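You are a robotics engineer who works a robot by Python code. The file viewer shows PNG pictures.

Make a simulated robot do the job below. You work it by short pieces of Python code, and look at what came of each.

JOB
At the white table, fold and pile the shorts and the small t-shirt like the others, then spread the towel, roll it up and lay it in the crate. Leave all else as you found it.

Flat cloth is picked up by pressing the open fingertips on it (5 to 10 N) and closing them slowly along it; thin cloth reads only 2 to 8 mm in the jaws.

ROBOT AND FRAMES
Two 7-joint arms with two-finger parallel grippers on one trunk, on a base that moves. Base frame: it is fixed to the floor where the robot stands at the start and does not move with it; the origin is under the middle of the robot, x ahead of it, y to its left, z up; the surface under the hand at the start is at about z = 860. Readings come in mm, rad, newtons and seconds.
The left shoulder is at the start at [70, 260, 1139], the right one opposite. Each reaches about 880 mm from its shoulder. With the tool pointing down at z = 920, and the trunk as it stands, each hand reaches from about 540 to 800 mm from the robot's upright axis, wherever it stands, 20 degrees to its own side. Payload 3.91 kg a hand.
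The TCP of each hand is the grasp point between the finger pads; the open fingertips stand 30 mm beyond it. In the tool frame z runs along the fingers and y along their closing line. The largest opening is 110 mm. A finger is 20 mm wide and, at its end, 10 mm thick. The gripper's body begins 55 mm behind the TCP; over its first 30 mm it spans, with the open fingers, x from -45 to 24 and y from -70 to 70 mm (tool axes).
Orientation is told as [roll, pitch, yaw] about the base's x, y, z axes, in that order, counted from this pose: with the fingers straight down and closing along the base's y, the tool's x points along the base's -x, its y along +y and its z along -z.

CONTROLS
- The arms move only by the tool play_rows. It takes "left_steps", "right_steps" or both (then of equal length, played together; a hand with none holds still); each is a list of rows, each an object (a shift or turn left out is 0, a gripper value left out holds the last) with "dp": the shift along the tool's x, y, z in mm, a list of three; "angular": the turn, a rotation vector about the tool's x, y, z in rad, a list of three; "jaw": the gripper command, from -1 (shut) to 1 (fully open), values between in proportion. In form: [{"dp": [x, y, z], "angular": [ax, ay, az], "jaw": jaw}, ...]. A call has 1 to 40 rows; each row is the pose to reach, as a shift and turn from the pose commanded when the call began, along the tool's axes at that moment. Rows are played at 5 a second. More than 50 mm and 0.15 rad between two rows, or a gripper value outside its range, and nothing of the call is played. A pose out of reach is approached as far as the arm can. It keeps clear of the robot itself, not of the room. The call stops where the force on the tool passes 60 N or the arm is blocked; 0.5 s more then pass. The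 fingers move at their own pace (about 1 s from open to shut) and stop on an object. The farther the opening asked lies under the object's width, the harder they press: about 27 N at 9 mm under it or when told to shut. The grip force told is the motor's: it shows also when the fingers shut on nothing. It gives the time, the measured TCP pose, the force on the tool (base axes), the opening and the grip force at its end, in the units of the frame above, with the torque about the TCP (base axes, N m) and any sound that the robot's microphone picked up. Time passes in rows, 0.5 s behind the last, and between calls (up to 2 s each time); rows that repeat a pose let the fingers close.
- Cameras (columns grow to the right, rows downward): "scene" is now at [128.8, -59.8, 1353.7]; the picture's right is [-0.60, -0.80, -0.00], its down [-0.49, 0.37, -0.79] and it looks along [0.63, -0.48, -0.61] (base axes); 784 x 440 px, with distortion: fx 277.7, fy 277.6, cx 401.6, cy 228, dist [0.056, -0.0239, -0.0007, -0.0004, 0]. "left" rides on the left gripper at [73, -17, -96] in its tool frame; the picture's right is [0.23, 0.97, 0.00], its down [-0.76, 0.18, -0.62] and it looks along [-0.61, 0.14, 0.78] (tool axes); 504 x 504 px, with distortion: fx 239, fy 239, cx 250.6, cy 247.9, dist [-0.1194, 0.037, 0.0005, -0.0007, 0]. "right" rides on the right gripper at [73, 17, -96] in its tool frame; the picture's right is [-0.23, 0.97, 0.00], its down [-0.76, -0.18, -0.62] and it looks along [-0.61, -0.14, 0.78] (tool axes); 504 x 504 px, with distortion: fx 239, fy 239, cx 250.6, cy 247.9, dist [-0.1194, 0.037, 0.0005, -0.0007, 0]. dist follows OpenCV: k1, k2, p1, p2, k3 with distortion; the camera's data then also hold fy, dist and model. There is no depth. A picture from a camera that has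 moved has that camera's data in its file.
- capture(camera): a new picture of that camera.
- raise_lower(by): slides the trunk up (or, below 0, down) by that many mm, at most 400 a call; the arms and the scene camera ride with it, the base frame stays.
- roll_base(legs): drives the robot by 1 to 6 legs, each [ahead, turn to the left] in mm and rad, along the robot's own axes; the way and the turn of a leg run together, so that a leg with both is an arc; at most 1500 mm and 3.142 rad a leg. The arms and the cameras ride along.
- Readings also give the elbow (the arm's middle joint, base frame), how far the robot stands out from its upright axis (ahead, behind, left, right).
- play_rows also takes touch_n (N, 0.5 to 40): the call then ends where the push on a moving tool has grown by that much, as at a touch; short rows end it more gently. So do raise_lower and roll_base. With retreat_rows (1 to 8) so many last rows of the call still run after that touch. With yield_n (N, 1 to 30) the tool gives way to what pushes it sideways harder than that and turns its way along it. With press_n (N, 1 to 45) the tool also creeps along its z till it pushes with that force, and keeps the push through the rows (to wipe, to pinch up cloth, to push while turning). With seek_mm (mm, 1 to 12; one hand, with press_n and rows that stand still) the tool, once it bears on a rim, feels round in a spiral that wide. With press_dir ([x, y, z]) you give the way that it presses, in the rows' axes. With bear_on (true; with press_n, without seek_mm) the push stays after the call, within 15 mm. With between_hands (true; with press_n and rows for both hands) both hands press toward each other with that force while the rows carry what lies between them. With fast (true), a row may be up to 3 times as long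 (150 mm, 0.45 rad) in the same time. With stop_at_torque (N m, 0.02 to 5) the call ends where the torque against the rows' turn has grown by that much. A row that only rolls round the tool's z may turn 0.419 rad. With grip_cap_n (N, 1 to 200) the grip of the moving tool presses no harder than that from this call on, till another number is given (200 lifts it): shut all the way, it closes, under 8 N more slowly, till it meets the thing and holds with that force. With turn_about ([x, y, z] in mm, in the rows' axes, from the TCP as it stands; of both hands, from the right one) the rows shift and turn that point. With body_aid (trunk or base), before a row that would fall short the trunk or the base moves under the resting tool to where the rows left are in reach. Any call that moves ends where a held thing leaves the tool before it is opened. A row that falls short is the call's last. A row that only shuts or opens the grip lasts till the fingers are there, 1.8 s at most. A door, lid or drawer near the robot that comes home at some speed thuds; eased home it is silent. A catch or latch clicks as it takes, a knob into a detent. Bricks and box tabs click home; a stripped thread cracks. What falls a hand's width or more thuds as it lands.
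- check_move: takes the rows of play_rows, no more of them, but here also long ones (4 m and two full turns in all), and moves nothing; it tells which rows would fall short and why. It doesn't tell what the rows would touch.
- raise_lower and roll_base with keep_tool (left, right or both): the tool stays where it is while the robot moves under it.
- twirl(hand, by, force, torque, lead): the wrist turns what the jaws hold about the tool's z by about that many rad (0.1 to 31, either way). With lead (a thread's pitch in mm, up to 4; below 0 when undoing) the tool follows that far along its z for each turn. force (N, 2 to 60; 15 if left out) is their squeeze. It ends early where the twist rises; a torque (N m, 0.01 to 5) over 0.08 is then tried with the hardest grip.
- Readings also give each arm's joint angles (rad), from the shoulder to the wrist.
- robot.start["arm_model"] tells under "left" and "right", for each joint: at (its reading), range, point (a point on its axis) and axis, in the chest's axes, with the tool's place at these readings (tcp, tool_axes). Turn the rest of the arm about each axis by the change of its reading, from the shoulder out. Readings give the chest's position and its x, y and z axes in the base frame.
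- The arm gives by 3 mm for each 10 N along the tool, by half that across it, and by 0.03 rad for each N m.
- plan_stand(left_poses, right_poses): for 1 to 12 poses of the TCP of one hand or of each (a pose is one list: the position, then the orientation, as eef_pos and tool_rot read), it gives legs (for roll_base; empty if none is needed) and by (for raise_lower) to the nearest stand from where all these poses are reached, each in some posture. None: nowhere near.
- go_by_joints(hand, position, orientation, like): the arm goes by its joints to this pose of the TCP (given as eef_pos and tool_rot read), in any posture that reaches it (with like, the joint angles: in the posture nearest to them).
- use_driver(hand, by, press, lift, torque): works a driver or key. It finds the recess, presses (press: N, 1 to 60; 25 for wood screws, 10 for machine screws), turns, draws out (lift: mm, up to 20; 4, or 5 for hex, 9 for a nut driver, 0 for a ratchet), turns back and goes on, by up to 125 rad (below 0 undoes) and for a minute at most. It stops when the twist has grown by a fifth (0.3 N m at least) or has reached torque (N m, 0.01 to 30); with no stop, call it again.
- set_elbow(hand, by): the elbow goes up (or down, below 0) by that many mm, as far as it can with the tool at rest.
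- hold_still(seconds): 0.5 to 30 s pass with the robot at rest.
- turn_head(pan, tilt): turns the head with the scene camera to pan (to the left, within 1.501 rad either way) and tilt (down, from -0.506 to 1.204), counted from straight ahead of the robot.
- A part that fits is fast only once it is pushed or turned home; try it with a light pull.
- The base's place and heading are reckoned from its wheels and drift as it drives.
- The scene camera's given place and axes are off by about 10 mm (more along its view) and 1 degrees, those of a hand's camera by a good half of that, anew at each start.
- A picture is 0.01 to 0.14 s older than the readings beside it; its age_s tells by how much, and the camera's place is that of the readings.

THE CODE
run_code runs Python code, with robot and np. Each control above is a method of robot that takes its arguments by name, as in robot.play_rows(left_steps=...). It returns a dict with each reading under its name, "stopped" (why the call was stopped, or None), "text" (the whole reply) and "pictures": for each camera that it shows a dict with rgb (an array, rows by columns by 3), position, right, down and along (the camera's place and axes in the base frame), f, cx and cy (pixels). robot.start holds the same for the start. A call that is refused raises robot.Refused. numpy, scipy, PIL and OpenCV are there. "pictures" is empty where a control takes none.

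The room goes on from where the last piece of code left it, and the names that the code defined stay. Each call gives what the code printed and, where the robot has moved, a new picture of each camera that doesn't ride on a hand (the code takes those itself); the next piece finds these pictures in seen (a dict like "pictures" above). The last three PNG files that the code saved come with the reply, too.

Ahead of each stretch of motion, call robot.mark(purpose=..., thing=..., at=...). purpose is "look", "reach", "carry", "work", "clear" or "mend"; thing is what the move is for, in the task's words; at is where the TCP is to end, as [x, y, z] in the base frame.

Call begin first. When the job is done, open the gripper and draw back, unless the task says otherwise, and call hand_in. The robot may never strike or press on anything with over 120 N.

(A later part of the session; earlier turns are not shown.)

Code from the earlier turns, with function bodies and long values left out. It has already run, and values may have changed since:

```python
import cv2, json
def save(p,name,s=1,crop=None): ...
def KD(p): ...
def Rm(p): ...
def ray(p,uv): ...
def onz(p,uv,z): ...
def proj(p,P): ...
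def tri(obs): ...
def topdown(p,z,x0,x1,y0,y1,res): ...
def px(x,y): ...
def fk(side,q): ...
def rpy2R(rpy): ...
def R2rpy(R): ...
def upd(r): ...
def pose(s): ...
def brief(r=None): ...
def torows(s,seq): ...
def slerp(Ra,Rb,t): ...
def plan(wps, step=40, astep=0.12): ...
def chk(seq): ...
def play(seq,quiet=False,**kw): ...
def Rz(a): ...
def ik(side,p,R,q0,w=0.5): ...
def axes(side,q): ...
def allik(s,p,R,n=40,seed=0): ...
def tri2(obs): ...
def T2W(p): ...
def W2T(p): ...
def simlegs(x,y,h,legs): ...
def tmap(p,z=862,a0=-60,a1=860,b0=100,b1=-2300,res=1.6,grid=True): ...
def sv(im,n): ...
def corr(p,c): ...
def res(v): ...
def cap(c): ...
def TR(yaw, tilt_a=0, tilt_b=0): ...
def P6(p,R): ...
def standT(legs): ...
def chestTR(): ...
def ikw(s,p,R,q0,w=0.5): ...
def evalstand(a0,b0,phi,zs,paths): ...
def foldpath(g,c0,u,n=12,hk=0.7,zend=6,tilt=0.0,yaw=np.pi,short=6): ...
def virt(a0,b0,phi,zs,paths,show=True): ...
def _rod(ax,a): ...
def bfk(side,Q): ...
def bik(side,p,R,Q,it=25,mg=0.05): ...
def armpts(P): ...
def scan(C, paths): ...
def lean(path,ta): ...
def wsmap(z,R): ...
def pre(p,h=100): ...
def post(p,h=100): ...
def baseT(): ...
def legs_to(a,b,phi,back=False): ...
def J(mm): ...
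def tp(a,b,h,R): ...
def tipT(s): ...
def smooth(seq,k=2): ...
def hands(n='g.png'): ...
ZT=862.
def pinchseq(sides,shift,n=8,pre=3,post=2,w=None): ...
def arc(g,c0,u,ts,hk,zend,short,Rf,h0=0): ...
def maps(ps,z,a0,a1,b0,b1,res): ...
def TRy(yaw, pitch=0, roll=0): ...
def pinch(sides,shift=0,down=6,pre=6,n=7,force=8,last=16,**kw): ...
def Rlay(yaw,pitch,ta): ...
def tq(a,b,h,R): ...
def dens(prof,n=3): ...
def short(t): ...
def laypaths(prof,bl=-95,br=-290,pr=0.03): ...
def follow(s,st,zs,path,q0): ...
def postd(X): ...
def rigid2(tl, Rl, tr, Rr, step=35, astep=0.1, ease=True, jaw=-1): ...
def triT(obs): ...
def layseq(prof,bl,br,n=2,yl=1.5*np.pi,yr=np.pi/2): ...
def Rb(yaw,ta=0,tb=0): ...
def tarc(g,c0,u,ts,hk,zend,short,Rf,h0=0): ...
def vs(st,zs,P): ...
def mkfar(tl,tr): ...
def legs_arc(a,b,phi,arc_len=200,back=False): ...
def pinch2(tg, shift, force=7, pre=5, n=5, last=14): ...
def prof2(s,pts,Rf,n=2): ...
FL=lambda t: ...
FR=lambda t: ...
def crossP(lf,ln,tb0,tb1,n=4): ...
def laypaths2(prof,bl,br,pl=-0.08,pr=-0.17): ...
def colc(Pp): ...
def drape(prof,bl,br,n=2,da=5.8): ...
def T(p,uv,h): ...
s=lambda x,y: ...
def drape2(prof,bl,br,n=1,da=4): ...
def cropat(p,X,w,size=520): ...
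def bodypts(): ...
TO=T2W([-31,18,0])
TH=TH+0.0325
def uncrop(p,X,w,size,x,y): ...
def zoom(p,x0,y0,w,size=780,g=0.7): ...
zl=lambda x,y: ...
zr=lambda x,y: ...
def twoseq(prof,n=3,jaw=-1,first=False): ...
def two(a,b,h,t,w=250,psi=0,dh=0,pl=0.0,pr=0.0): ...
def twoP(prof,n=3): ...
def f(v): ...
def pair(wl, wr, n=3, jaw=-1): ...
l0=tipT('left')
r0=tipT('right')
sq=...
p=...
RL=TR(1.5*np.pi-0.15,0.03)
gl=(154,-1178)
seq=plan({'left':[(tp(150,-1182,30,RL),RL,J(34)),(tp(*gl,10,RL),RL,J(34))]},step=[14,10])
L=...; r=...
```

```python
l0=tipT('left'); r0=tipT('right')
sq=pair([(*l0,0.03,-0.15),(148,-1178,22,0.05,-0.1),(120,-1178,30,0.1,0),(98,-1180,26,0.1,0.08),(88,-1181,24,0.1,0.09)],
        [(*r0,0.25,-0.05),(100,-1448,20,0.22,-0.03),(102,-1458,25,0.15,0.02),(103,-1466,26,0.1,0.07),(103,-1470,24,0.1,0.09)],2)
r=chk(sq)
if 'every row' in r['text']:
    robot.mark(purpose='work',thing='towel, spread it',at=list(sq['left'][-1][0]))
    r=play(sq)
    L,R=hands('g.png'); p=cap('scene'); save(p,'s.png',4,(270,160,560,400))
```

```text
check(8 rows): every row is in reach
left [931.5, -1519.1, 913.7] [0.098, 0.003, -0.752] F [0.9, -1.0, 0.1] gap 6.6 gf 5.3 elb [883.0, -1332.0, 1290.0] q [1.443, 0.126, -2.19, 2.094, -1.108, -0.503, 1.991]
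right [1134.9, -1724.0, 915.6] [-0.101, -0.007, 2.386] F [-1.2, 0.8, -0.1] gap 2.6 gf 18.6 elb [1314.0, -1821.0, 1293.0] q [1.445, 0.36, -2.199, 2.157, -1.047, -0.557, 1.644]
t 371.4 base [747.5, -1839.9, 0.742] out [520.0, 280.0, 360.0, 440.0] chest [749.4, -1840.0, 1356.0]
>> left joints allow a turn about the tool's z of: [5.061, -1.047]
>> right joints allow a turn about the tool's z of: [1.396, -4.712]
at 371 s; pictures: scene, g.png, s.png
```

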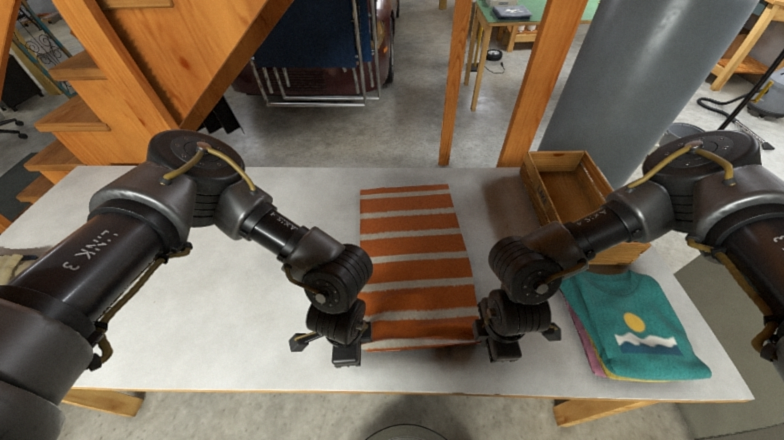

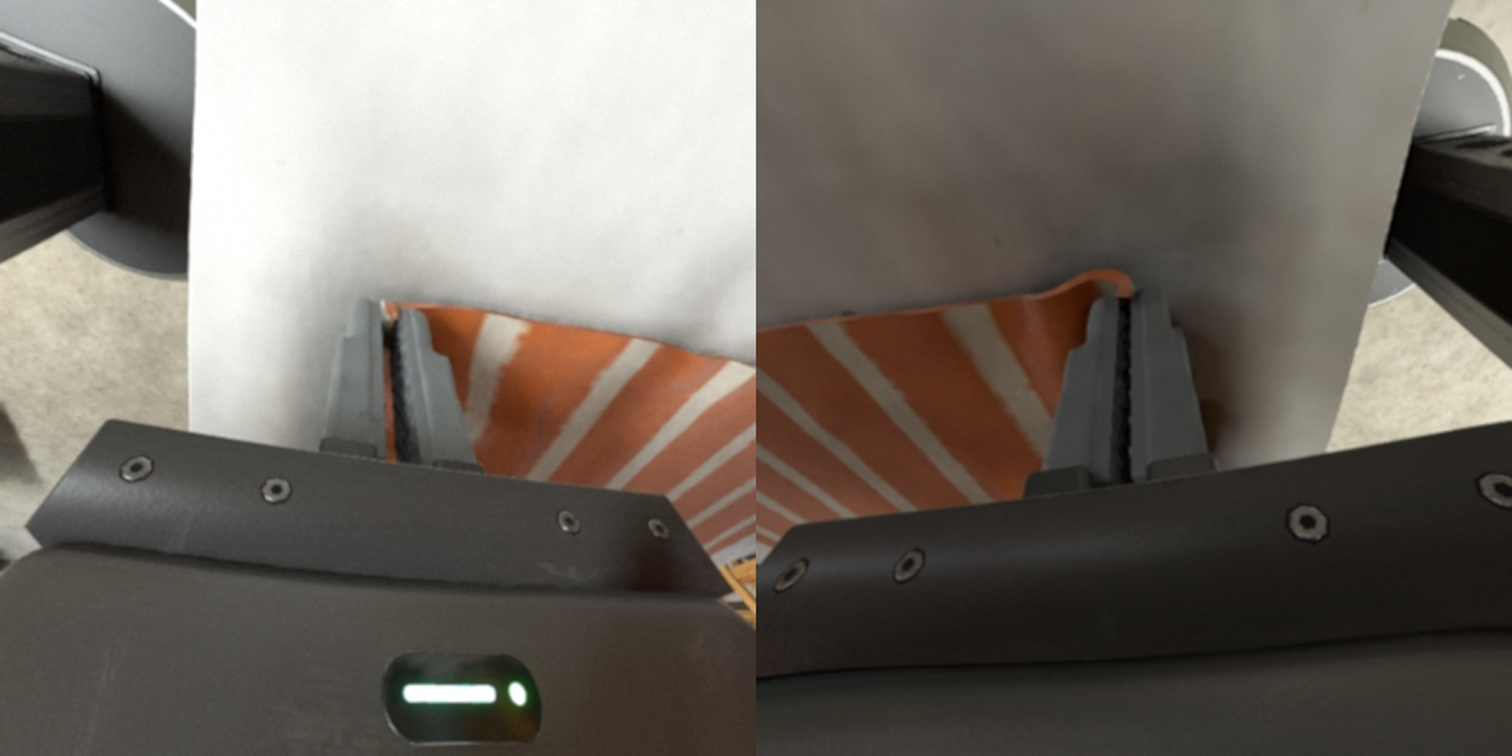

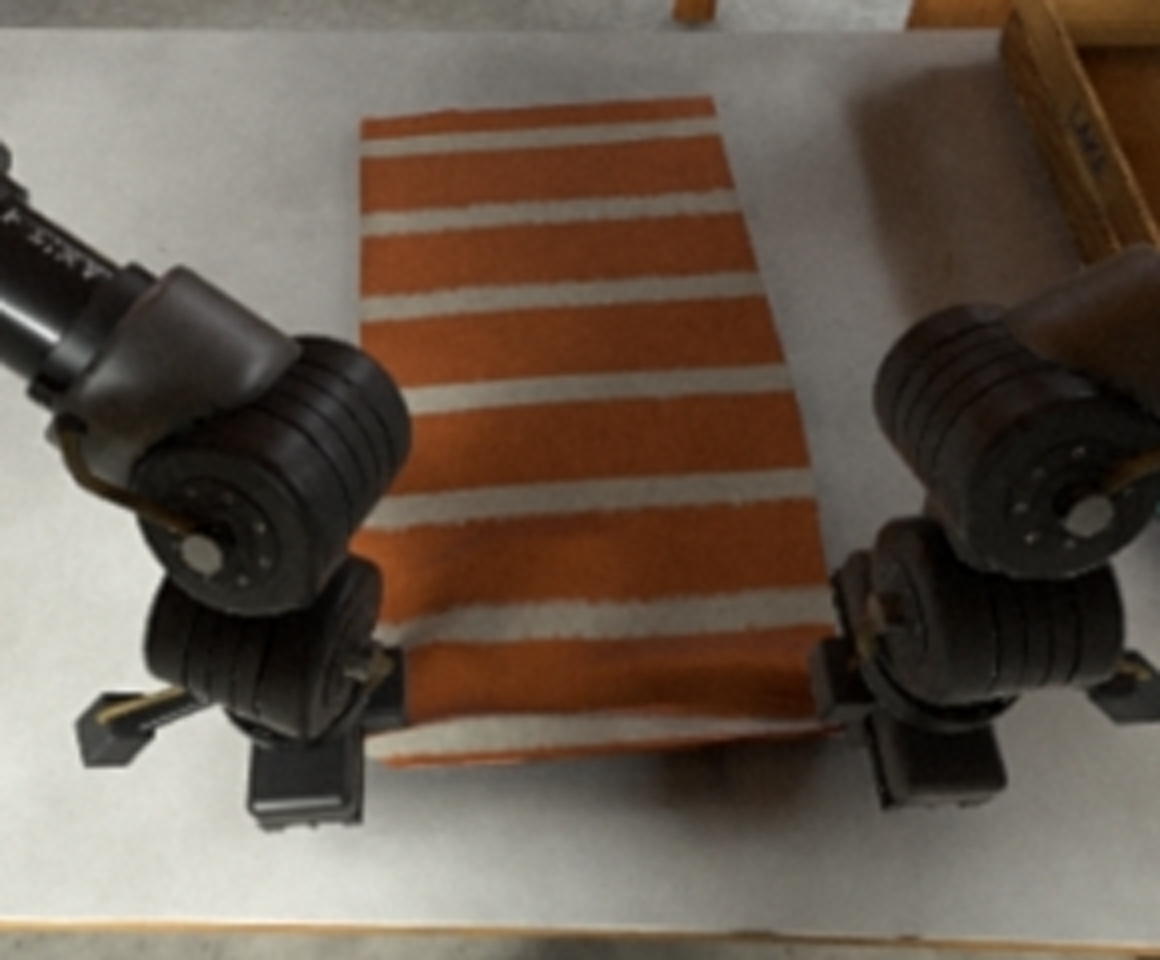

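```python
l0=tipT('left'); r0=tipT('right')
def rel(p0,db):
    a,b,h=p0
    return [(a,b,h,0.1,0.09,0),(a-3,b+db,18,0.1,0.09,0),(a-10,b+db,17,0.1,0.09,22),(a-20,b+db,15,0.1,0.09,40),(a-36,b+db,11,0.1,0.09,40),(a-54,b+db,13,0.08,0.09,36),(a-58,b+db,45,0.05,0.09,30)]
sq=pair(rel(l0,-1),rel(r0,2),2)
r=chk(sq)
if 'every row' in r['text']:
    robot.mark(purpose='work',thing='towel, spread it',at=list(sq['left'][-1][0]))
    r=play(sq)
    L,R=hands('g.png'); p=cap('scene'); sv(tmap(p,ZT+3,0,760,-1000,-1700,0.8),'m.png')
```

```text
check(12 rows): every row is in reach
left [889.3, -1556.7, 937.1] [0.045, 0.003, -0.754] F [-0.2, -0.3, 0.1] gap 29.7 gf 0.0 elb [900.0, -1348.0, 1293.0] q [1.45, 0.065, -2.178, 2.278, -1.19, -0.518, 2.236]
right [1090.9, -1760.4, 936.4] [-0.054, 0.004, 2.389] F [-0.1, -0.6, -0.4] gap 30.4 gf 0.0 elb [1301.0, -1800.0, 1285.1] q [1.422, 0.295, -2.168, 2.339, -1.204, -0.588, 1.92]
t 374.4 base [747.5, -1839.9, 0.742] out [520.0, 280.0, 340.0, 430.0] chest [749.0, -1839.7, 1356.4]
>> left joints allow a turn about the tool's z of: [5.236, -0.698]
>> right joints allow a turn about the tool's z of: [1.047, -4.887]
at 374 s; pictures: scene, g.png, m.png
```

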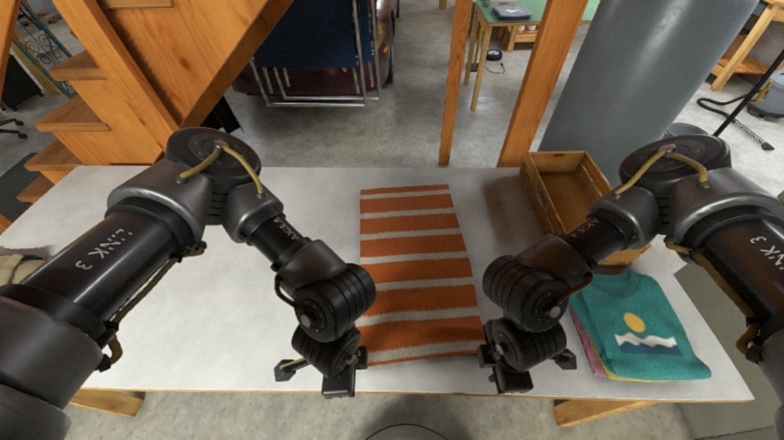

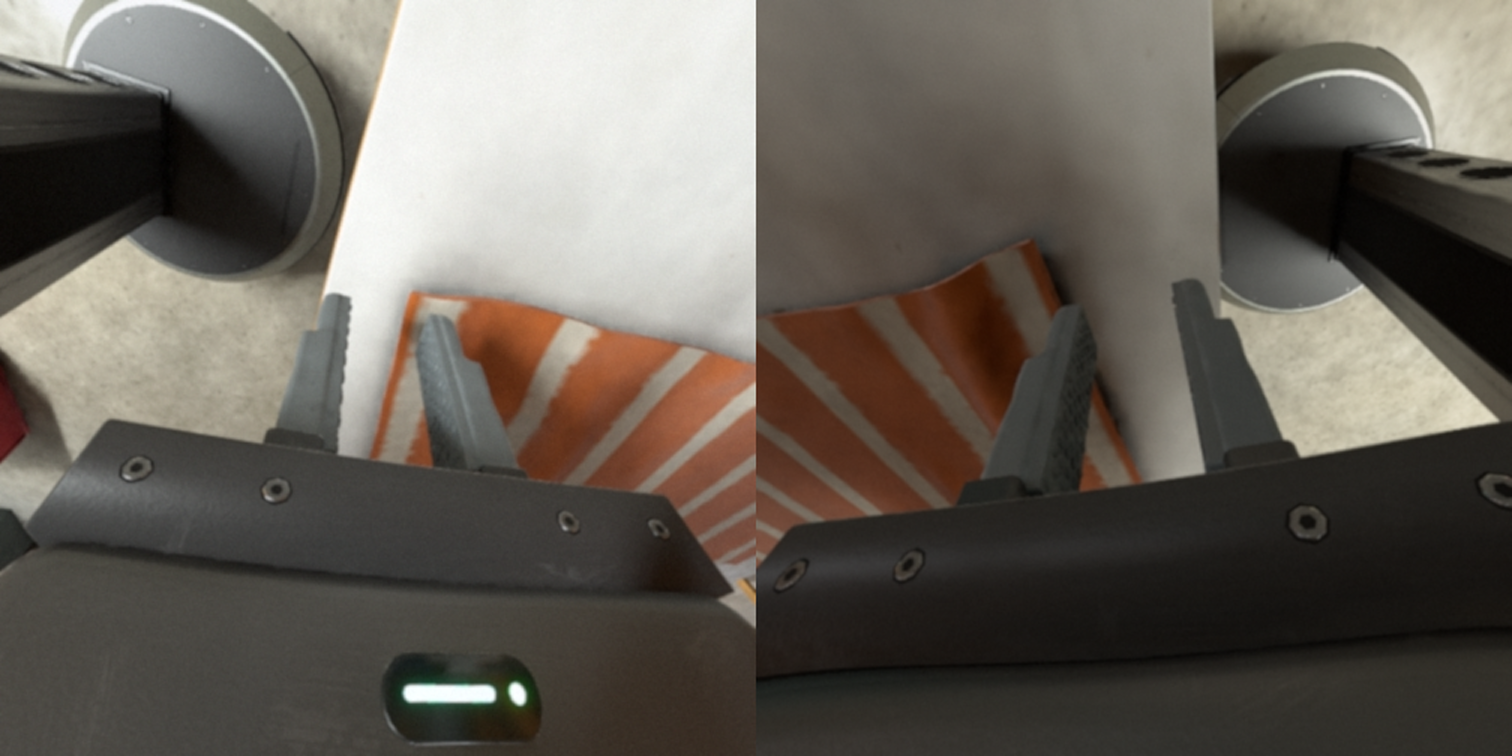

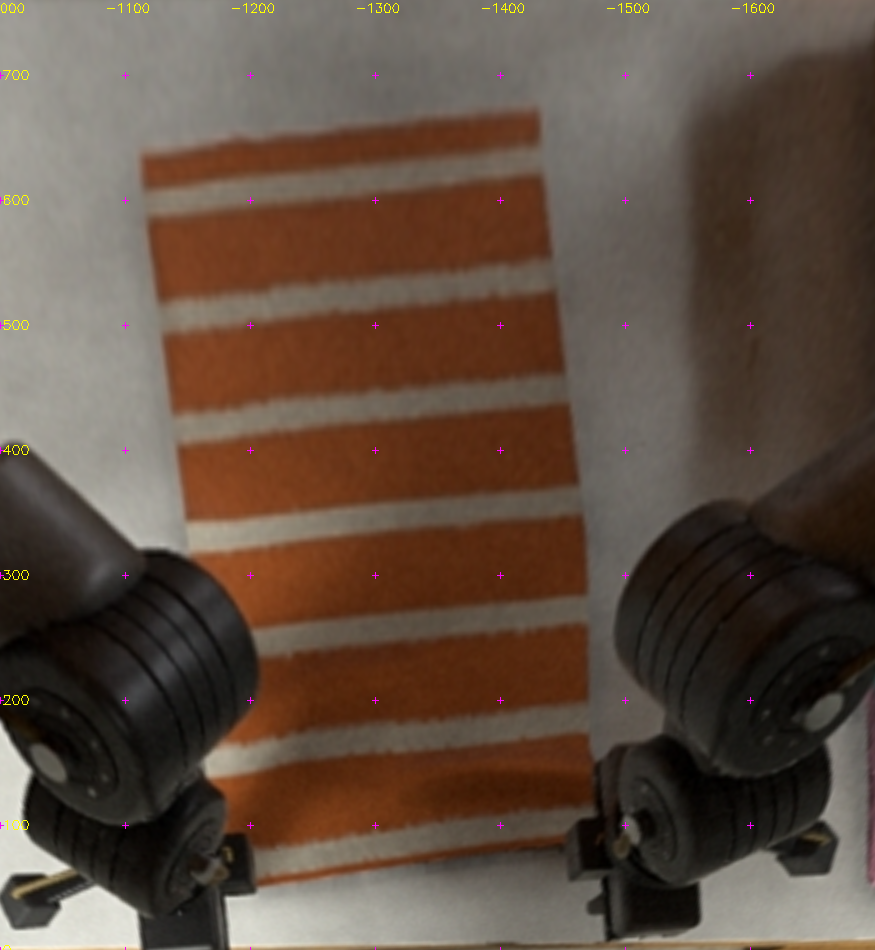

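```python
print('L hem',T(L,np.array([(412,292),(400,350),(387,405),(372,455)])/1.5,3).tolist())
print('L side',T(L,np.array([(450,295),(500,301),(580,321),(695,349)])/1.5,3).tolist())
for h in (3,10,16): print(h,'R hem',T(R,np.array([(1033-756,240),(1055-756,290),(1105-756,400),(1140-756,478)])/1.5,h).tolist())
print('R side',T(R,np.array([(985-756,259),(940-756,280),(875-756,299),(770-756,315)])/1.5,3).tolist())
print('scene hem',T(p,[(370,365),(420,360.5),(470,355)],3).tolist())
sv(np.hstack([zoom(L,220,160,160,g=0.7),zoom(R,100,140,180,g=0.7)]),'z.png')
```

```text
L hem [[54.0, -1183.0], [61.0, -1221.0], [69.0, -1266.0], [76.0, -1319.0]]
L side [[74.0, -1179.0], [103.0, -1173.0], [158.0, -1169.0], [256.0, -1161.0]]
3 R hem [[89.0, -1489.0], [85.0, -1463.0], [75.0, -1385.0], [64.0, -1300.0]]
10 R hem [[86.0, -1491.0], [83.0, -1466.0], [72.0, -1392.0], [62.0, -1310.0]]
16 R hem [[83.0, -1493.0], [80.0, -1468.0], [71.0, -1397.0], [61.0, -1319.0]]
R side [[115.0, -1484.0], [144.0, -1477.0], [188.0, -1472.0], [265.0, -1472.0]]
scene hem [[53.0, -1211.0], [65.0, -1323.0], [80.0, -1437.0]]
at 374 s; pictures: z.png
```

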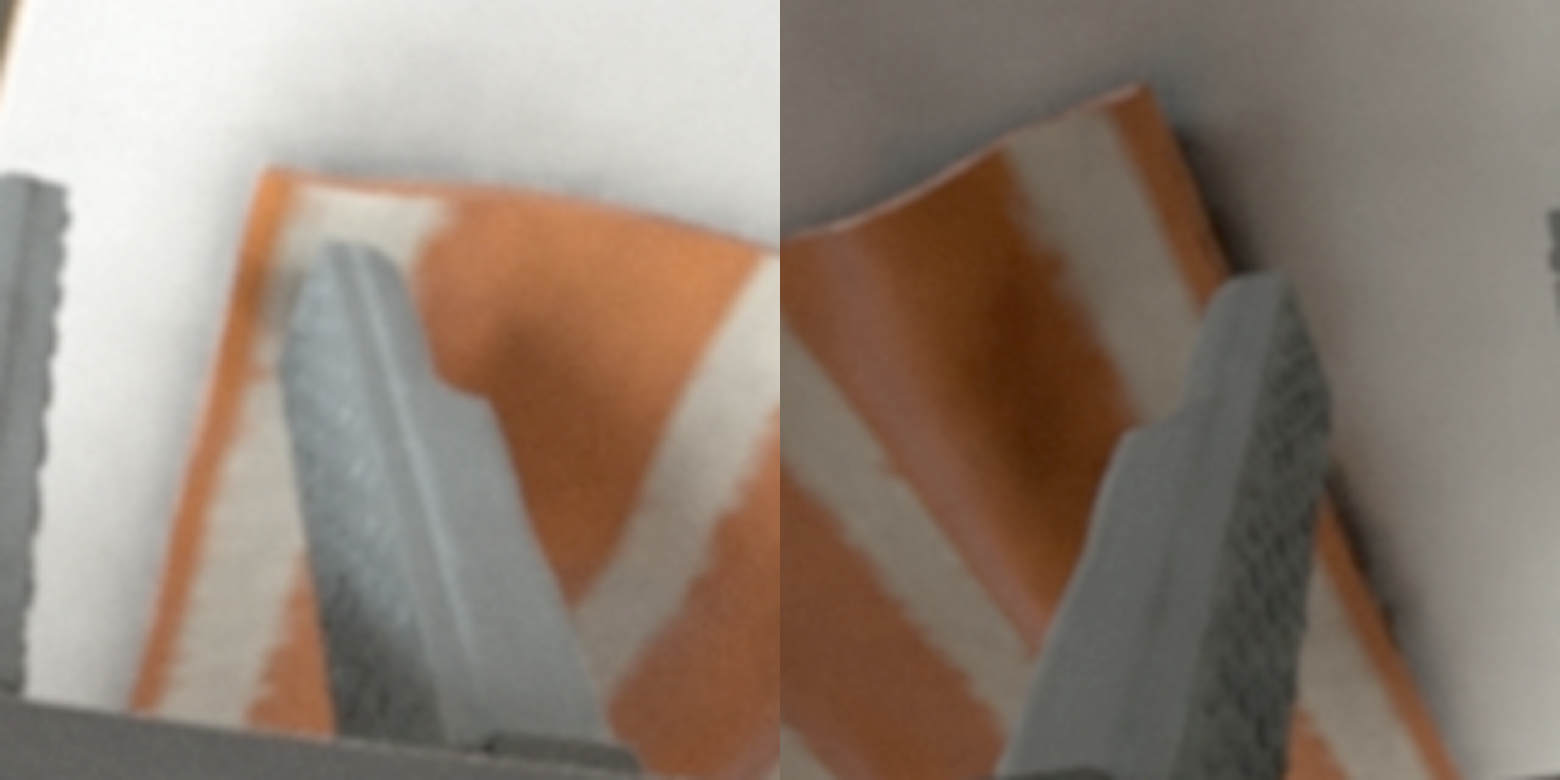

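```python
TW=dict(o=np.array([69.,-1336.]),psi=0.105)
def uv2T(u,v):
    c,s_=np.cos(TW['psi']),np.sin(TW['psi']); return TW['o']+np.array([c*u-s_*v,s_*u+c*v])
def T2uv(x):
    c,s_=np.cos(TW['psi']),np.sin(TW['psi']); d=np.array(x,float)[...,:2]-TW['o']; return np.stack([c*d[...,0]+s_*d[...,1],-s_*d[...,0]+c*d[...,1]],-1)
def Rt(s,t): return Rz(TW['psi'])@Rlay(1.5*np.pi if s=='left' else np.pi/2,0,t)
def tipP(u,v,h,R): return T2W([*uv2T(u,v),ZT+h])-30*R[:,2]
def tseq(prof,n=2,first=False,du=(0,0)):
    # rows: (u,h,tilt,gap,v); gap<=2 -> shut
    seq={'left':[],'right':[]}
    for u,h,t,g,v in dens(prof,n)[0 if first else 1:]:
        for s,sg,d in (('left',1,du[0]),('right',-1,du[1])):
            A=Rt(s,t); seq[s].append((tipP(u+d,sg*v,h,A),A,-1 if g<=2 else J(g)))
    return seq
def tipuv(s):
    t=tipT(s); return np.r_[T2uv(t),t[2]].round(1)
print(tipuv('left'),tipuv('right'))
a1=[(-30,45,0.05,30,145),(-8,30,0.06,30,125),(9,16,0.08,30,115),(9,7,0.08,30,115)]
a2=[(14,3,0.08,0,115),(17,14,-0.15,0,115),(26,25,-0.42,0,115),(40,27,-0.68,0,115),(54,18,-0.9,0,115)]
r=chk(tseq(a1+a2,3))
for u in (100,200,300):
  for t in (-0.9,0.6): print(u,t,short(robot.check_move(**{s+'_steps':torows(s,q) for s,q in tseq([(0,40,0,30,115),(u,25,0,30,105),(u,20,t,30,105)],6).items()})['text']))
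```

```text
[-22.9 157.7  45.1] [ -37.5 -128.7   44.4]
check(24 rows): right hand would fall short: row 24 (row 24: joint 3, 5 at its end (1 is at the shoulder); short by 3.0 mm and 0.035 rad; the last pose is in reach with the trunk moved by -50.0 mm; with body_aid the robot looks for a place from which the rows are in reach)
100 -0.9 left hand would fall short: row 12 (row 12: joint 3 at its end ; short by 3.0 mm and 0.087 rad)
right hand would fall short: row 12 (row 12: joint 3 at its end ; short by 6.0 mm and 0.175 rad)
100 0.6 every row is in reach
200 -0.9 left hand would fall short: row 10, 11, 12 (row 10: joint 3 at its end ; short by 4.0 mm and 0.105 rad)
right hand would fall short: row 10, 11, 12 (row 10: joint 3 at its end ; short by 6.0 mm and 0.175 rad)
200 0.6 every row is in reach
300 -0.9 left hand would fall short: row 8, 9, 10, 11, 12 (row 8: joint 3 at its end ; short by 6.0 mm and 0.157 rad)
right hand would fall short: row 7, 8, 9, 10, 11, 12 (row 7: joint 3 at its end ; short by 3.0 mm and 0.052 rad)
300 0.6 every row is in reach
at 374 s; pictures: scene
```

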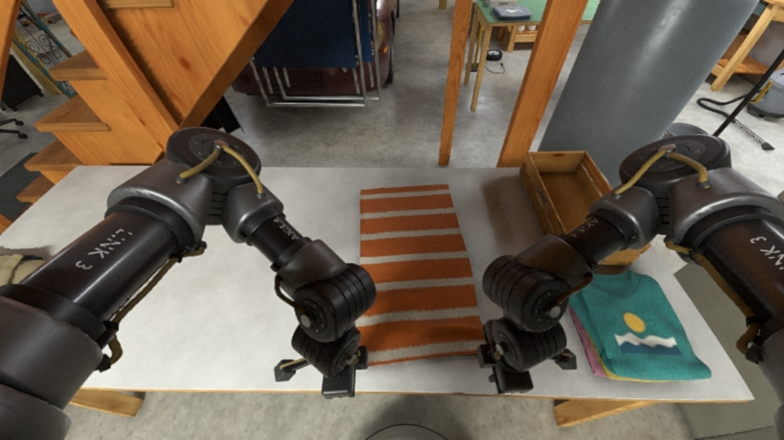

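```python
def Pt(prof,n=3):
    sq=tseq(prof,n,first=True); return {s:[(W2T(p),R) for p,R,j in q] for s,q in sq.items()}
def Rp(s,pitch,yo=0): return TRy(np.pi+TW['psi']+yo,pitch)
st=tuple(baseT())
for zs in (1357,1280,1200,1130):
    out=[]
    for u in (30,130,230,330):
        best=[]
        for sg,ts in ((-1,(1.0,0.9,0.8,0.7,0.6,0.5,0.4)),(1,(0.9,0.7,0.5,0.3))):
            b=0
            for t in ts:
                if 'every row' in virt(*st,zs,Pt([(u,40,0,30,105),(u,20,sg*t,30,105)],5))['text']: b=sg*t; break
            best.append(b)
        out.append((u,best))
    print(zs,out)
```

```text
1357 [(30, [-0.9, 0.5]), (130, [-0.6, 0.7]), (230, [0, 0.9]), (330, [0, 0.9])]
1280 [(30, [-1.0, 0.5]), (130, [-0.7, 0.7]), (230, [-0.4, 0.9]), (330, [0, 0.9])]
1200 [(30, [-1.0, 0.3]), (130, [-0.7, 0.7]), (230, [-0.4, 0.9]), (330, [0, 0.9])]
1130 [(30, [-1.0, 0]), (130, [-0.7, 0.7]), (230, [-0.4, 0.9]), (330, [0, 0.9])]
at 374 s; pictures: scene
```

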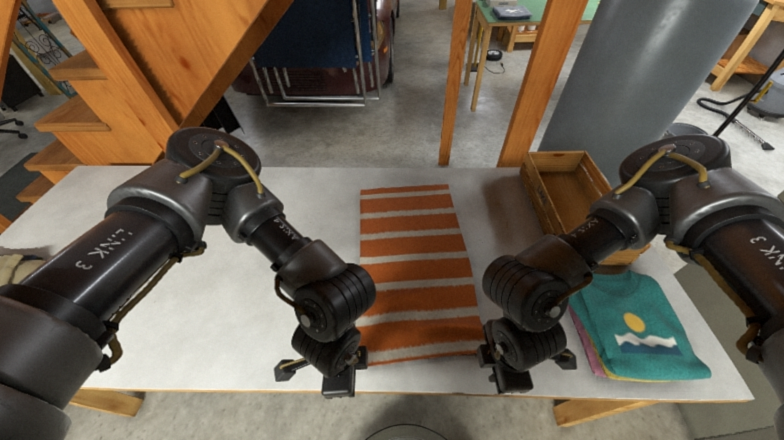

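```python
l0=tipuv('left'); r0=tipuv('right')
seq={}
for s,sg in (('left',1),('right',-1)):
    A=Rt(s,0.08); seq[s]=[(tipP(0,sg*122,32,A),A,J(30)),(tipP(9,sg*115,18,A),A,J(30)),(tipP(9,sg*115,8,A),A,J(30))]
seq=smooth(plan(seq,step=[16,12,10]),1)
r=chk(seq)
if 'every row' in r['text']:
    robot.mark(purpose='reach',thing='towel hem',at=list(seq['left'][-1][0]))
    r=play(seq,quiet=True)
    La,Ra=cap('left'),cap('right')
    r=pinch2({'left':(*uv2T(9,115),4),'right':(*uv2T(9,-115),4)},0,force=6,pre=2,n=4,last=12)
    print(tipuv('left'),tipuv('right'))
    L,R=cap('left'),cap('right')
    sv(np.vstack([np.hstack([zoom(La,170,125,190,600),zoom(Ra,150,125,190,600)]),np.hstack([zoom(L,170,125,190,600),zoom(R,150,125,190,600)])]),'z.png')
```

```text
check(6 rows): every row is in reach
left [941.8, -1562.7, 894.4] [0.089, -0.003, -0.733] F [-0.1, 0.5, 5.9] gap 4.4 gf 27.1 elb [908.1, -1367.0, 1265.0] q [1.37, 0.012, -2.182, 2.023, -1.131, -0.52, 2.077]
right [1111.6, -1717.1, 893.1] [-0.082, -0.004, 2.403] F [1.2, 0.5, 6.3] gap 4.8 gf 4.5 elb [1301.0, -1813.0, 1256.0] q [1.337, 0.321, -2.129, 2.093, -1.11, -0.579, 1.628]
t 388.0 base [747.5, -1839.9, 0.742] out [510.0, 280.0, 330.0, 430.0] chest [748.6, -1840.1, 1357.3]
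>> left joints allow a turn about the tool's z of: [5.061, -0.873]
>> right joints allow a turn about the tool's z of: [1.396, -4.712]
[  9.3 114.7   2.5] [   9.3 -114.6    1.2]
at 388 s; pictures: scene, z.png
```

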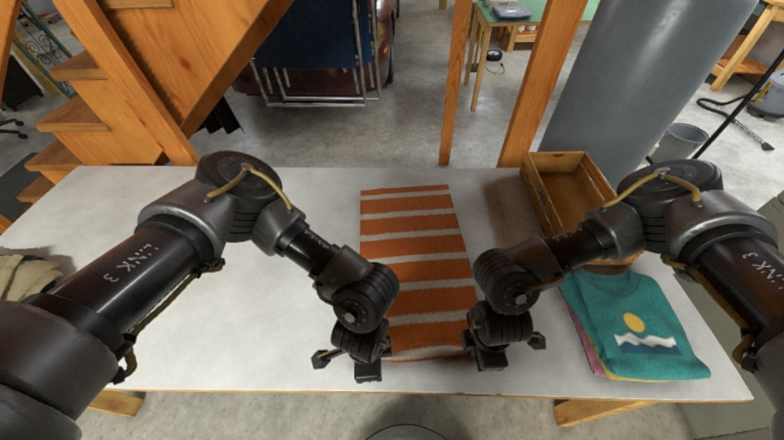

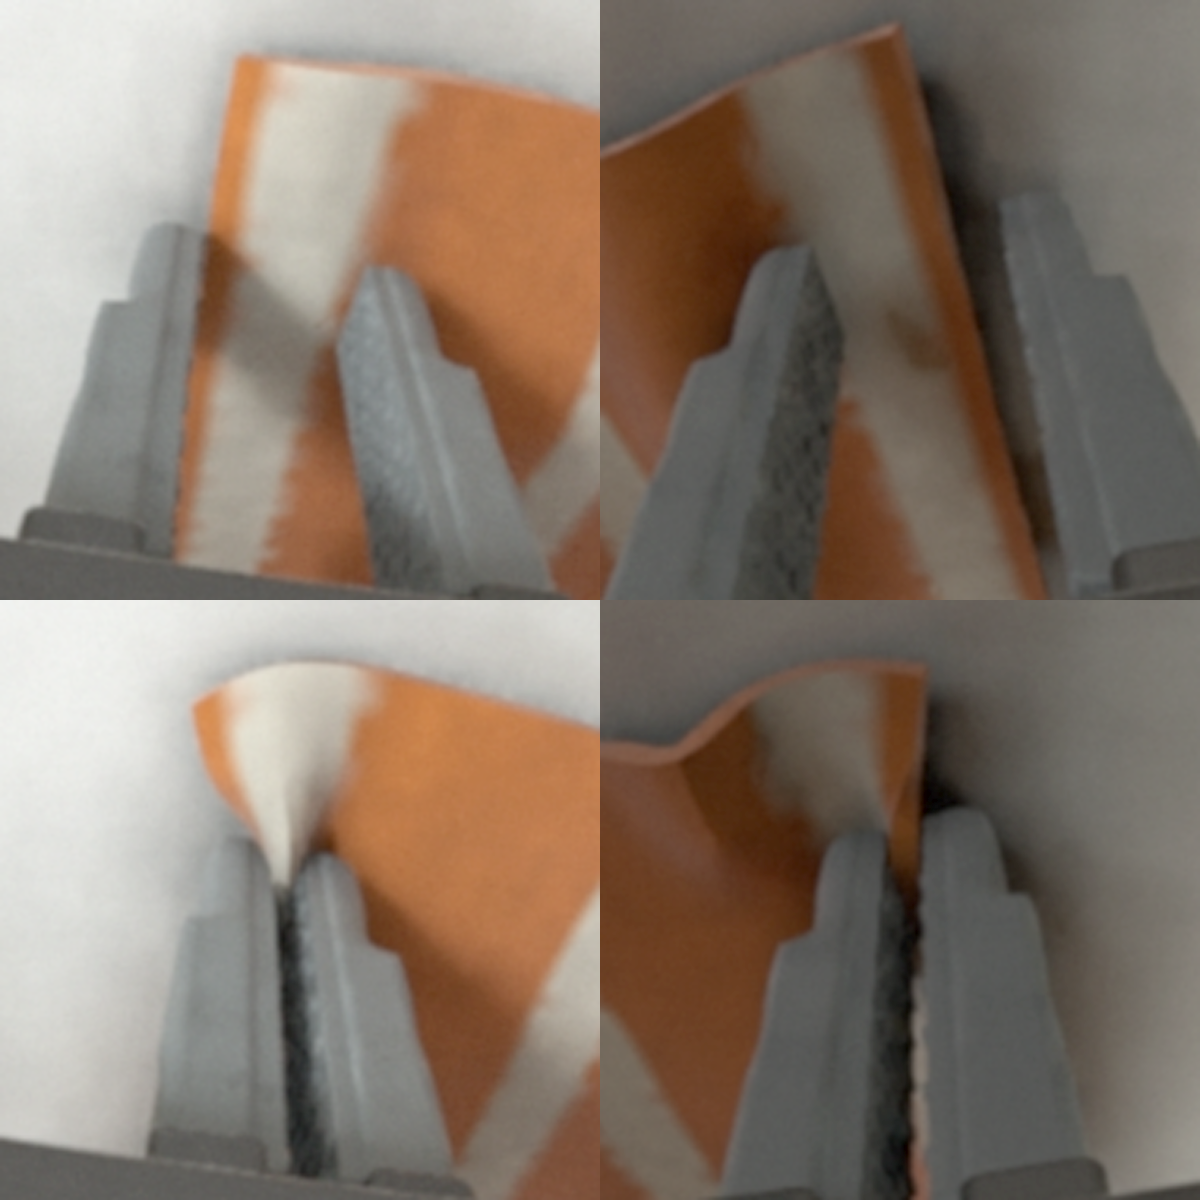

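```python
a2=[(9,3,0.08,0,115),(12,18,-0.12,0,115.5),(24,33,-0.38,0,116),(44,36,-0.62,0,116),(62,26,-0.78,0,116)]
sq=tseq(a2,3); r=chk(sq)
def look(name='z.png',s=True):
    global L,R,p
    L,R,p=cap('left'),cap('right'),cap('scene')
    top=np.hstack([zoom(L,110,40,300,600),zoom(R,90,40,300,600)])
    c=T2W([*uv2T(TW.get('u',60),0),ZT+15]); u,v=proj(p,c[None])[0]; M=np.array([[6,0,-(u-100)*6],[0,6,-(v-50)*6]])
    bot=cv2.warpAffine(p['rgb'],M,(1200,520),flags=cv2.INTER_CUBIC)
    sv(np.vstack([top,bot]),name)
if 'every row' in r['text']:
    robot.mark(purpose='work',thing='towel, roll it up',at=list(sq['left'][-1][0]))
    r=play(sq); look()
```

```text
check(12 rows): every row is in reach
left [992.6, -1505.7, 906.6] [-0.787, 0.005, -0.74] F [-0.3, -0.5, 0.0] gap 4.2 gf 26.8 elb [919.0, -1384.0, 1258.0] q [1.36, -0.044, -2.25, 1.066, -1.169, 0.859, 1.166]
right [1163.4, -1661.4, 907.6] [0.785, 0.005, 2.403] F [-0.4, 0.6, -0.8] gap 4.4 gf 2.9 elb [1219.0, -1707.0, 1262.0] q [1.377, -0.047, -2.393, 0.977, -1.293, 0.904, 0.82]
t 391.0 base [747.5, -1839.9, 0.742] out [620.0, 280.0, 330.0, 330.0] chest [748.9, -1840.1, 1356.3]
>> left joints allow a turn about the tool's z of: [4.538, -1.92]
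>> right joints allow a turn about the tool's z of: [2.269, -4.014]
at 391 s; pictures: scene, z.png
```

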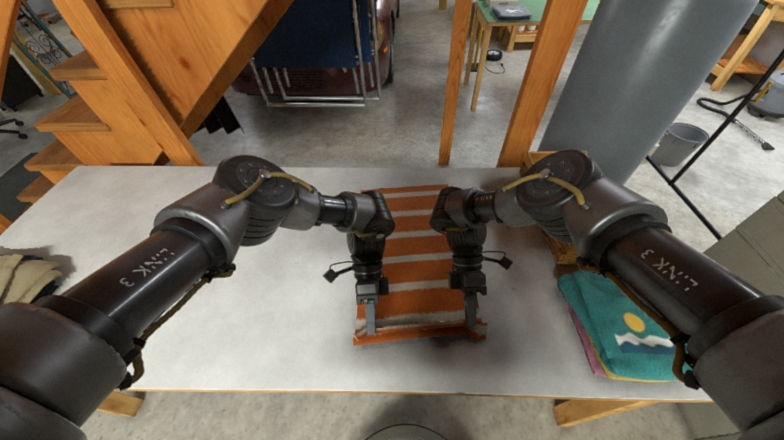

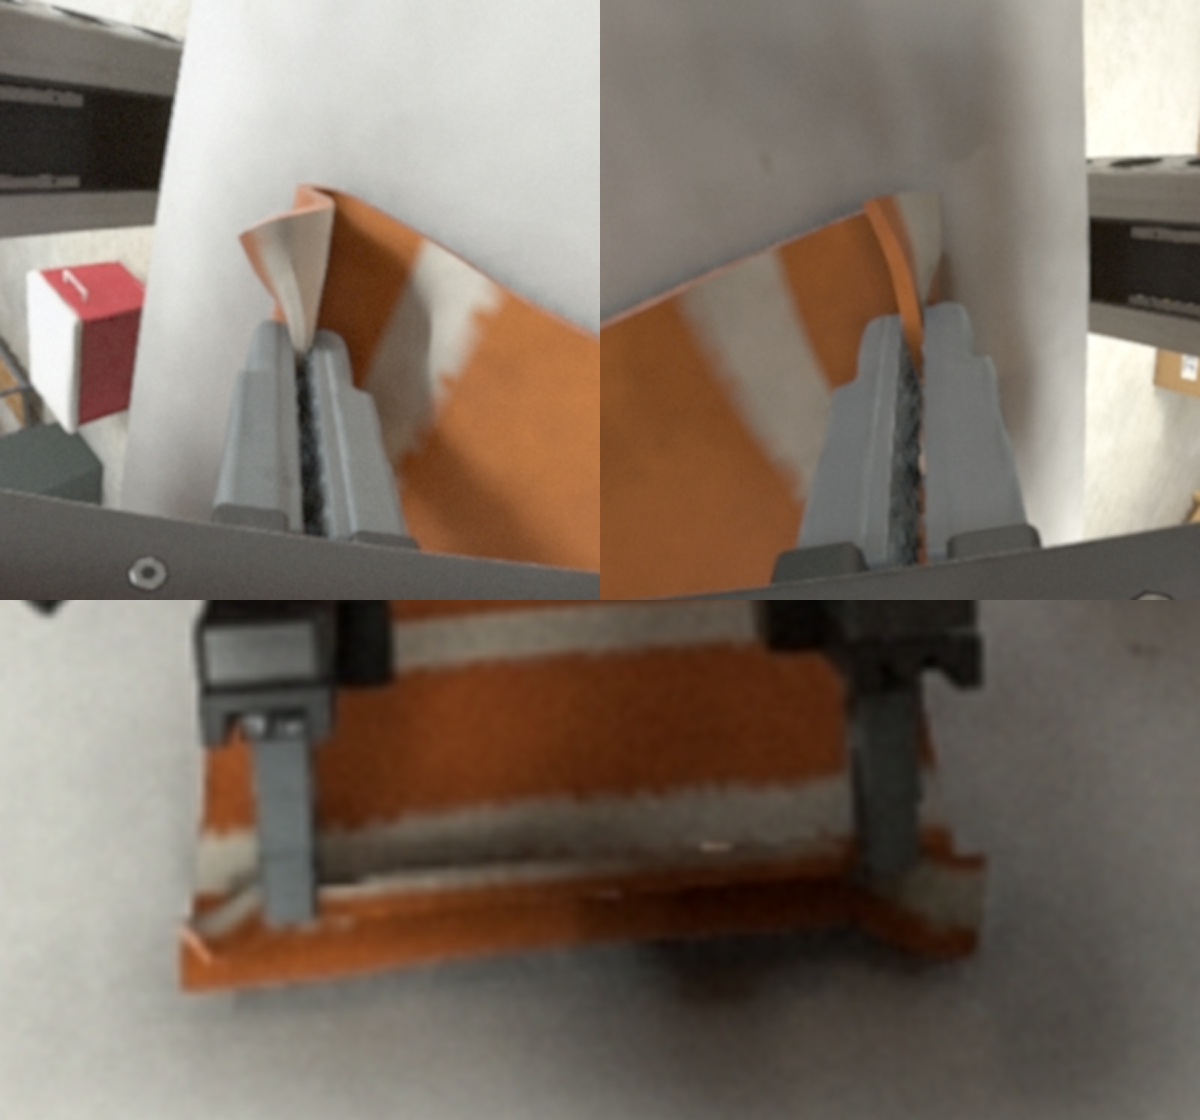

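```python
a3=[(62,26,-0.78,0,116),(74,20,-0.78,0,116),(82,16,-0.78,0,116),(82,17,-0.75,9,116),(88,18,-0.65,14,116),(100,16,-0.45,14,116),(114,14,-0.3,14,116),(118,28,-0.2,14,116),(100,45,-0.1,40,112),(80,45,0,64,108)]
sq=tseq(a3,2); r=chk(sq)
if 'every row' in r['text']:
    robot.mark(purpose='work',thing='towel, roll it up',at=list(sq['left'][-1][0]))
    r=play(sq); TW['u']=70; look()
```

```text
check(18 rows): every row is in reach
left [995.8, -1513.1, 937.4] [0.004, -0.007, -0.738] F [-0.5, -0.2, 0.4] gap 64.0 gf 0.1 elb [890.0, -1334.0, 1314.0] q [1.496, 0.113, -2.082, 1.883, -1.087, -0.229, 1.82]
right [1156.2, -1659.2, 937.1] [0.0, -0.003, 2.403] F [-0.2, -0.5, -0.1] gap 64.2 gf 0.1 elb [1307.0, -1802.0, 1312.0] q [1.489, 0.314, -2.068, 1.92, -1.094, -0.246, 1.478]
t 395.1 base [747.5, -1839.9, 0.742] out [510.0, 280.0, 350.0, 420.0] chest [748.7, -1840.5, 1357.1]
>> left joints allow a turn about the tool's z of: [4.887, -1.222]
>> right joints allow a turn about the tool's z of: [1.571, -4.538]
at 395 s; pictures: scene, z.png
```

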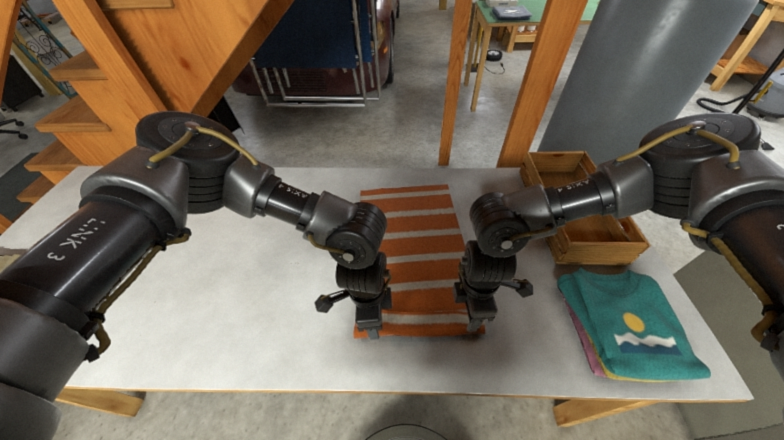

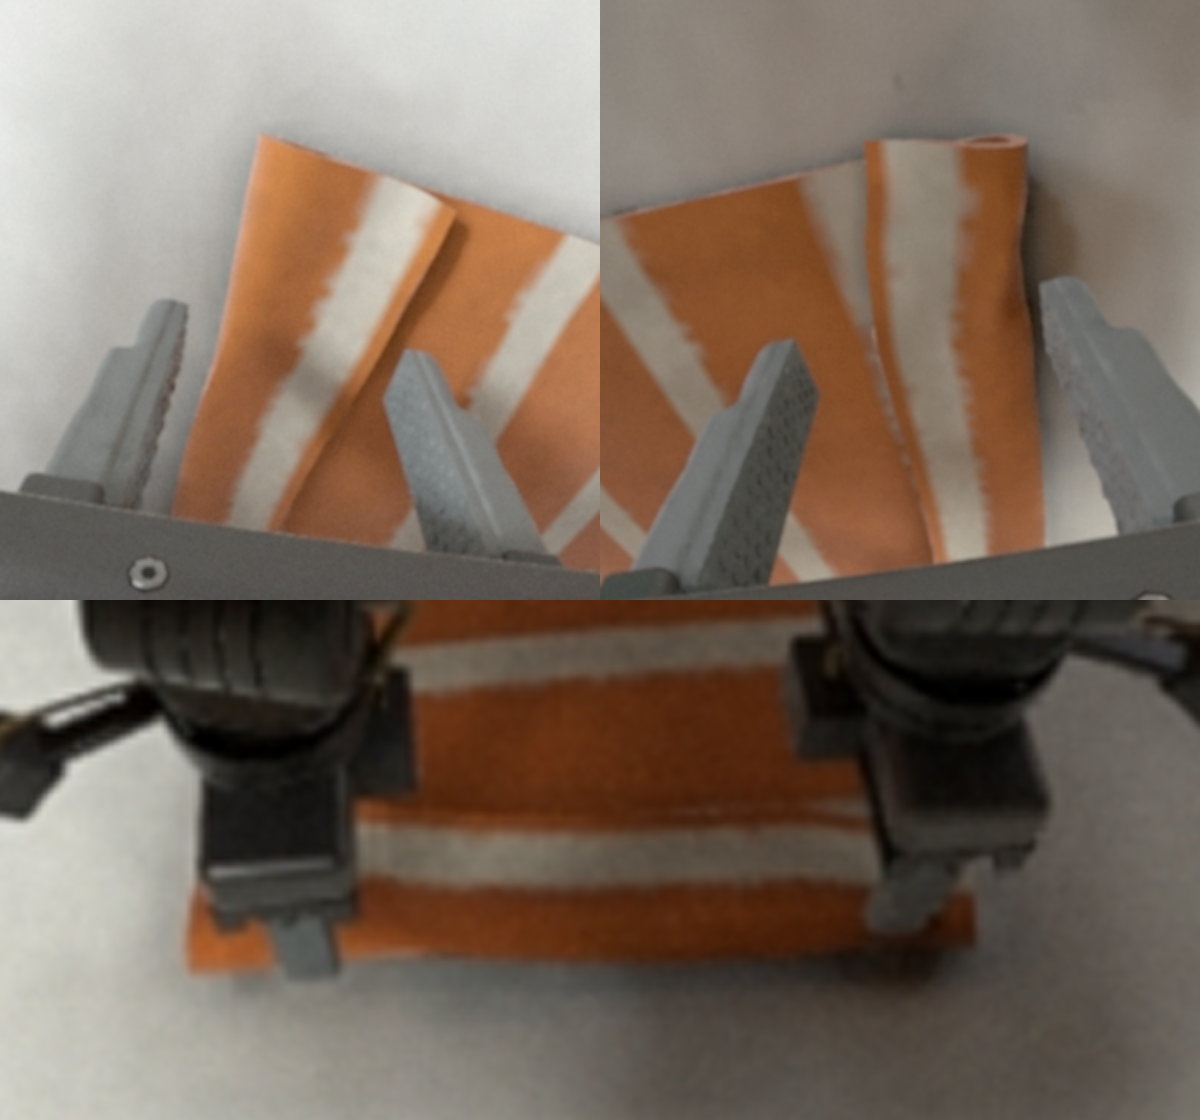

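```python
def UV(p,uv,h): return T2uv(np.array([W2T(x) for x in onz(p,np.atleast_2d(np.array(uv,float)),ZT+h)])).round().tolist()
gl_=lambda *pts:[(110+x/2,40+y/2) for x,y in pts]; gr_=lambda *pts:[(90+(x-600)/2,40+y/2) for x,y in pts]
print('L fold',UV(L,gl_((260,137),(236,250),(215,360),(178,500)),6),'hem',UV(L,gl_((458,213),(400,315),(345,410),(285,520)),7))
print('R fold',UV(R,gr_((1026,145),(1024,240),(1035,380),(1044,520)),6),'hem',UV(R,gr_((866,142),(868,280),(895,420),(933,550)),7))
print('L stripe3',UV(L,gl_((566,236),(490,365),(400,520)),3),'R stripe3',UV(R,gr_((620,220),(705,355),(800,520)),3))
def umap(p,h=3,u0=-40,u1=640,res=0.8,vw=220):
    Us=np.arange(u1,u0,-res); Vs=np.arange(vw,-vw,-res); U,V=np.meshgrid(Us,Vs,indexing='ij'); c,s_=np.cos(TW['psi']),np.sin(TW['psi'])
    P=np.c_[TW['o'][0]+c*U.ravel()-s_*V.ravel(),TW['o'][1]+s_*U.ravel()+c*V.ravel(),np.full(U.size,ZT+h)]@Rz(TH).T+TO
    uv=proj(p,P).reshape(U.shape+(2,)).astype('float32'); im=cv2.remap(p['rgb'],uv[...,0],uv[...,1],cv2.INTER_CUBIC)
    for u in np.arange(np.ceil(u0/50)*50,u1,50):
        cv2.putText(im,'%d'%u,(2,int((u1-u)/res)+4),0,0.45,(255,255,0),1)
        for v in (-150,-100,-50,0,50,100,150): cv2.drawMarker(im,(int(round((vw-v)/res)),int(round((u1-u)/res))),(0,255,255),cv2.MARKER_CROSS,7,1)
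    return im
sv(umap(p,5,0,640,0.7),'m.png')
```

```text
L fold [[62.0, 159.0], [61.0, 121.0], [61.0, 72.0], [54.0, -20.0]] hem [[134.0, 153.0], [129.0, 110.0], [122.0, 60.0], [114.0, -22.0]]
R fold [[36.0, -145.0], [40.0, -116.0], [42.0, -57.0], [45.0, 34.0]] hem [[83.0, -157.0], [95.0, -114.0], [103.0, -51.0], [108.0, 45.0]]
L stripe3 [[180.0, 155.0], [179.0, 95.0], [180.0, -13.0]] R stripe3 [[173.0, -156.0], [170.0, -99.0], [173.0, 7.0]]
at 395 s; pictures: m.png
```

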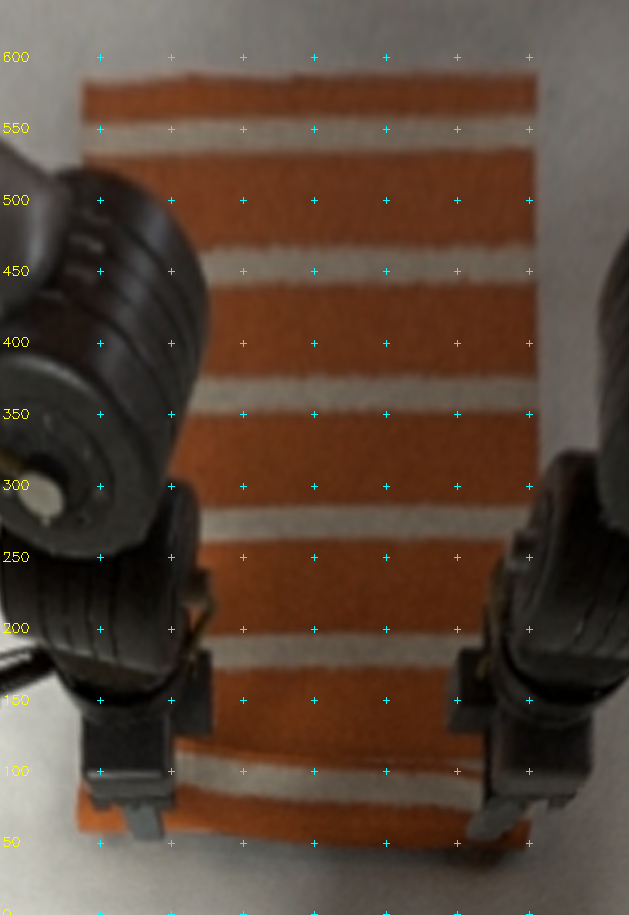

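```python
def tseq2(pl,pr,n=2):
    seq={}
    for s,sg,prof in (('left',1,pl),('right',-1,pr)):
        seq[s]=[]
        for u,h,t,g,v in dens(prof,n)[1:]:
            A=Rt(s,t); seq[s].append((tipP(u,sg*v,h,A),A,-1 if g<=2 else J(g)))
    return seq
def now(s,t,g): 
    u,v,h=tipuv(s); return (u,h,t,g,abs(v))
ul,ur=66,48.5
sq=tseq2([now('left',0,64),(ul,28,0.14,29,126),(ul,10,0.14,29,126)],[now('right',0,64),(ur,28,0.14,29,126),(ur,10,0.14,29,126)],3)
r=chk(sq)
print([ (Rt(s,0)[:,1]@Rz(TH)[:,0]).round(2) for s in ('left','right')])
if 'every row' in r['text']:
    robot.mark(purpose='reach',thing='towel, folded edge',at=list(sq['left'][-1][0]))
    r=play(sq,quiet=True); La,Ra=cap('left'),cap('right')
    sv(np.hstack([zoom(La,150,105,220,700),zoom(Ra,130,105,220,700)]),'z.png')
```

```text
check(6 rows): every row is in reach
[np.float64(0.99), np.float64(-0.99)]
at 397 s; pictures: scene, z.png
```

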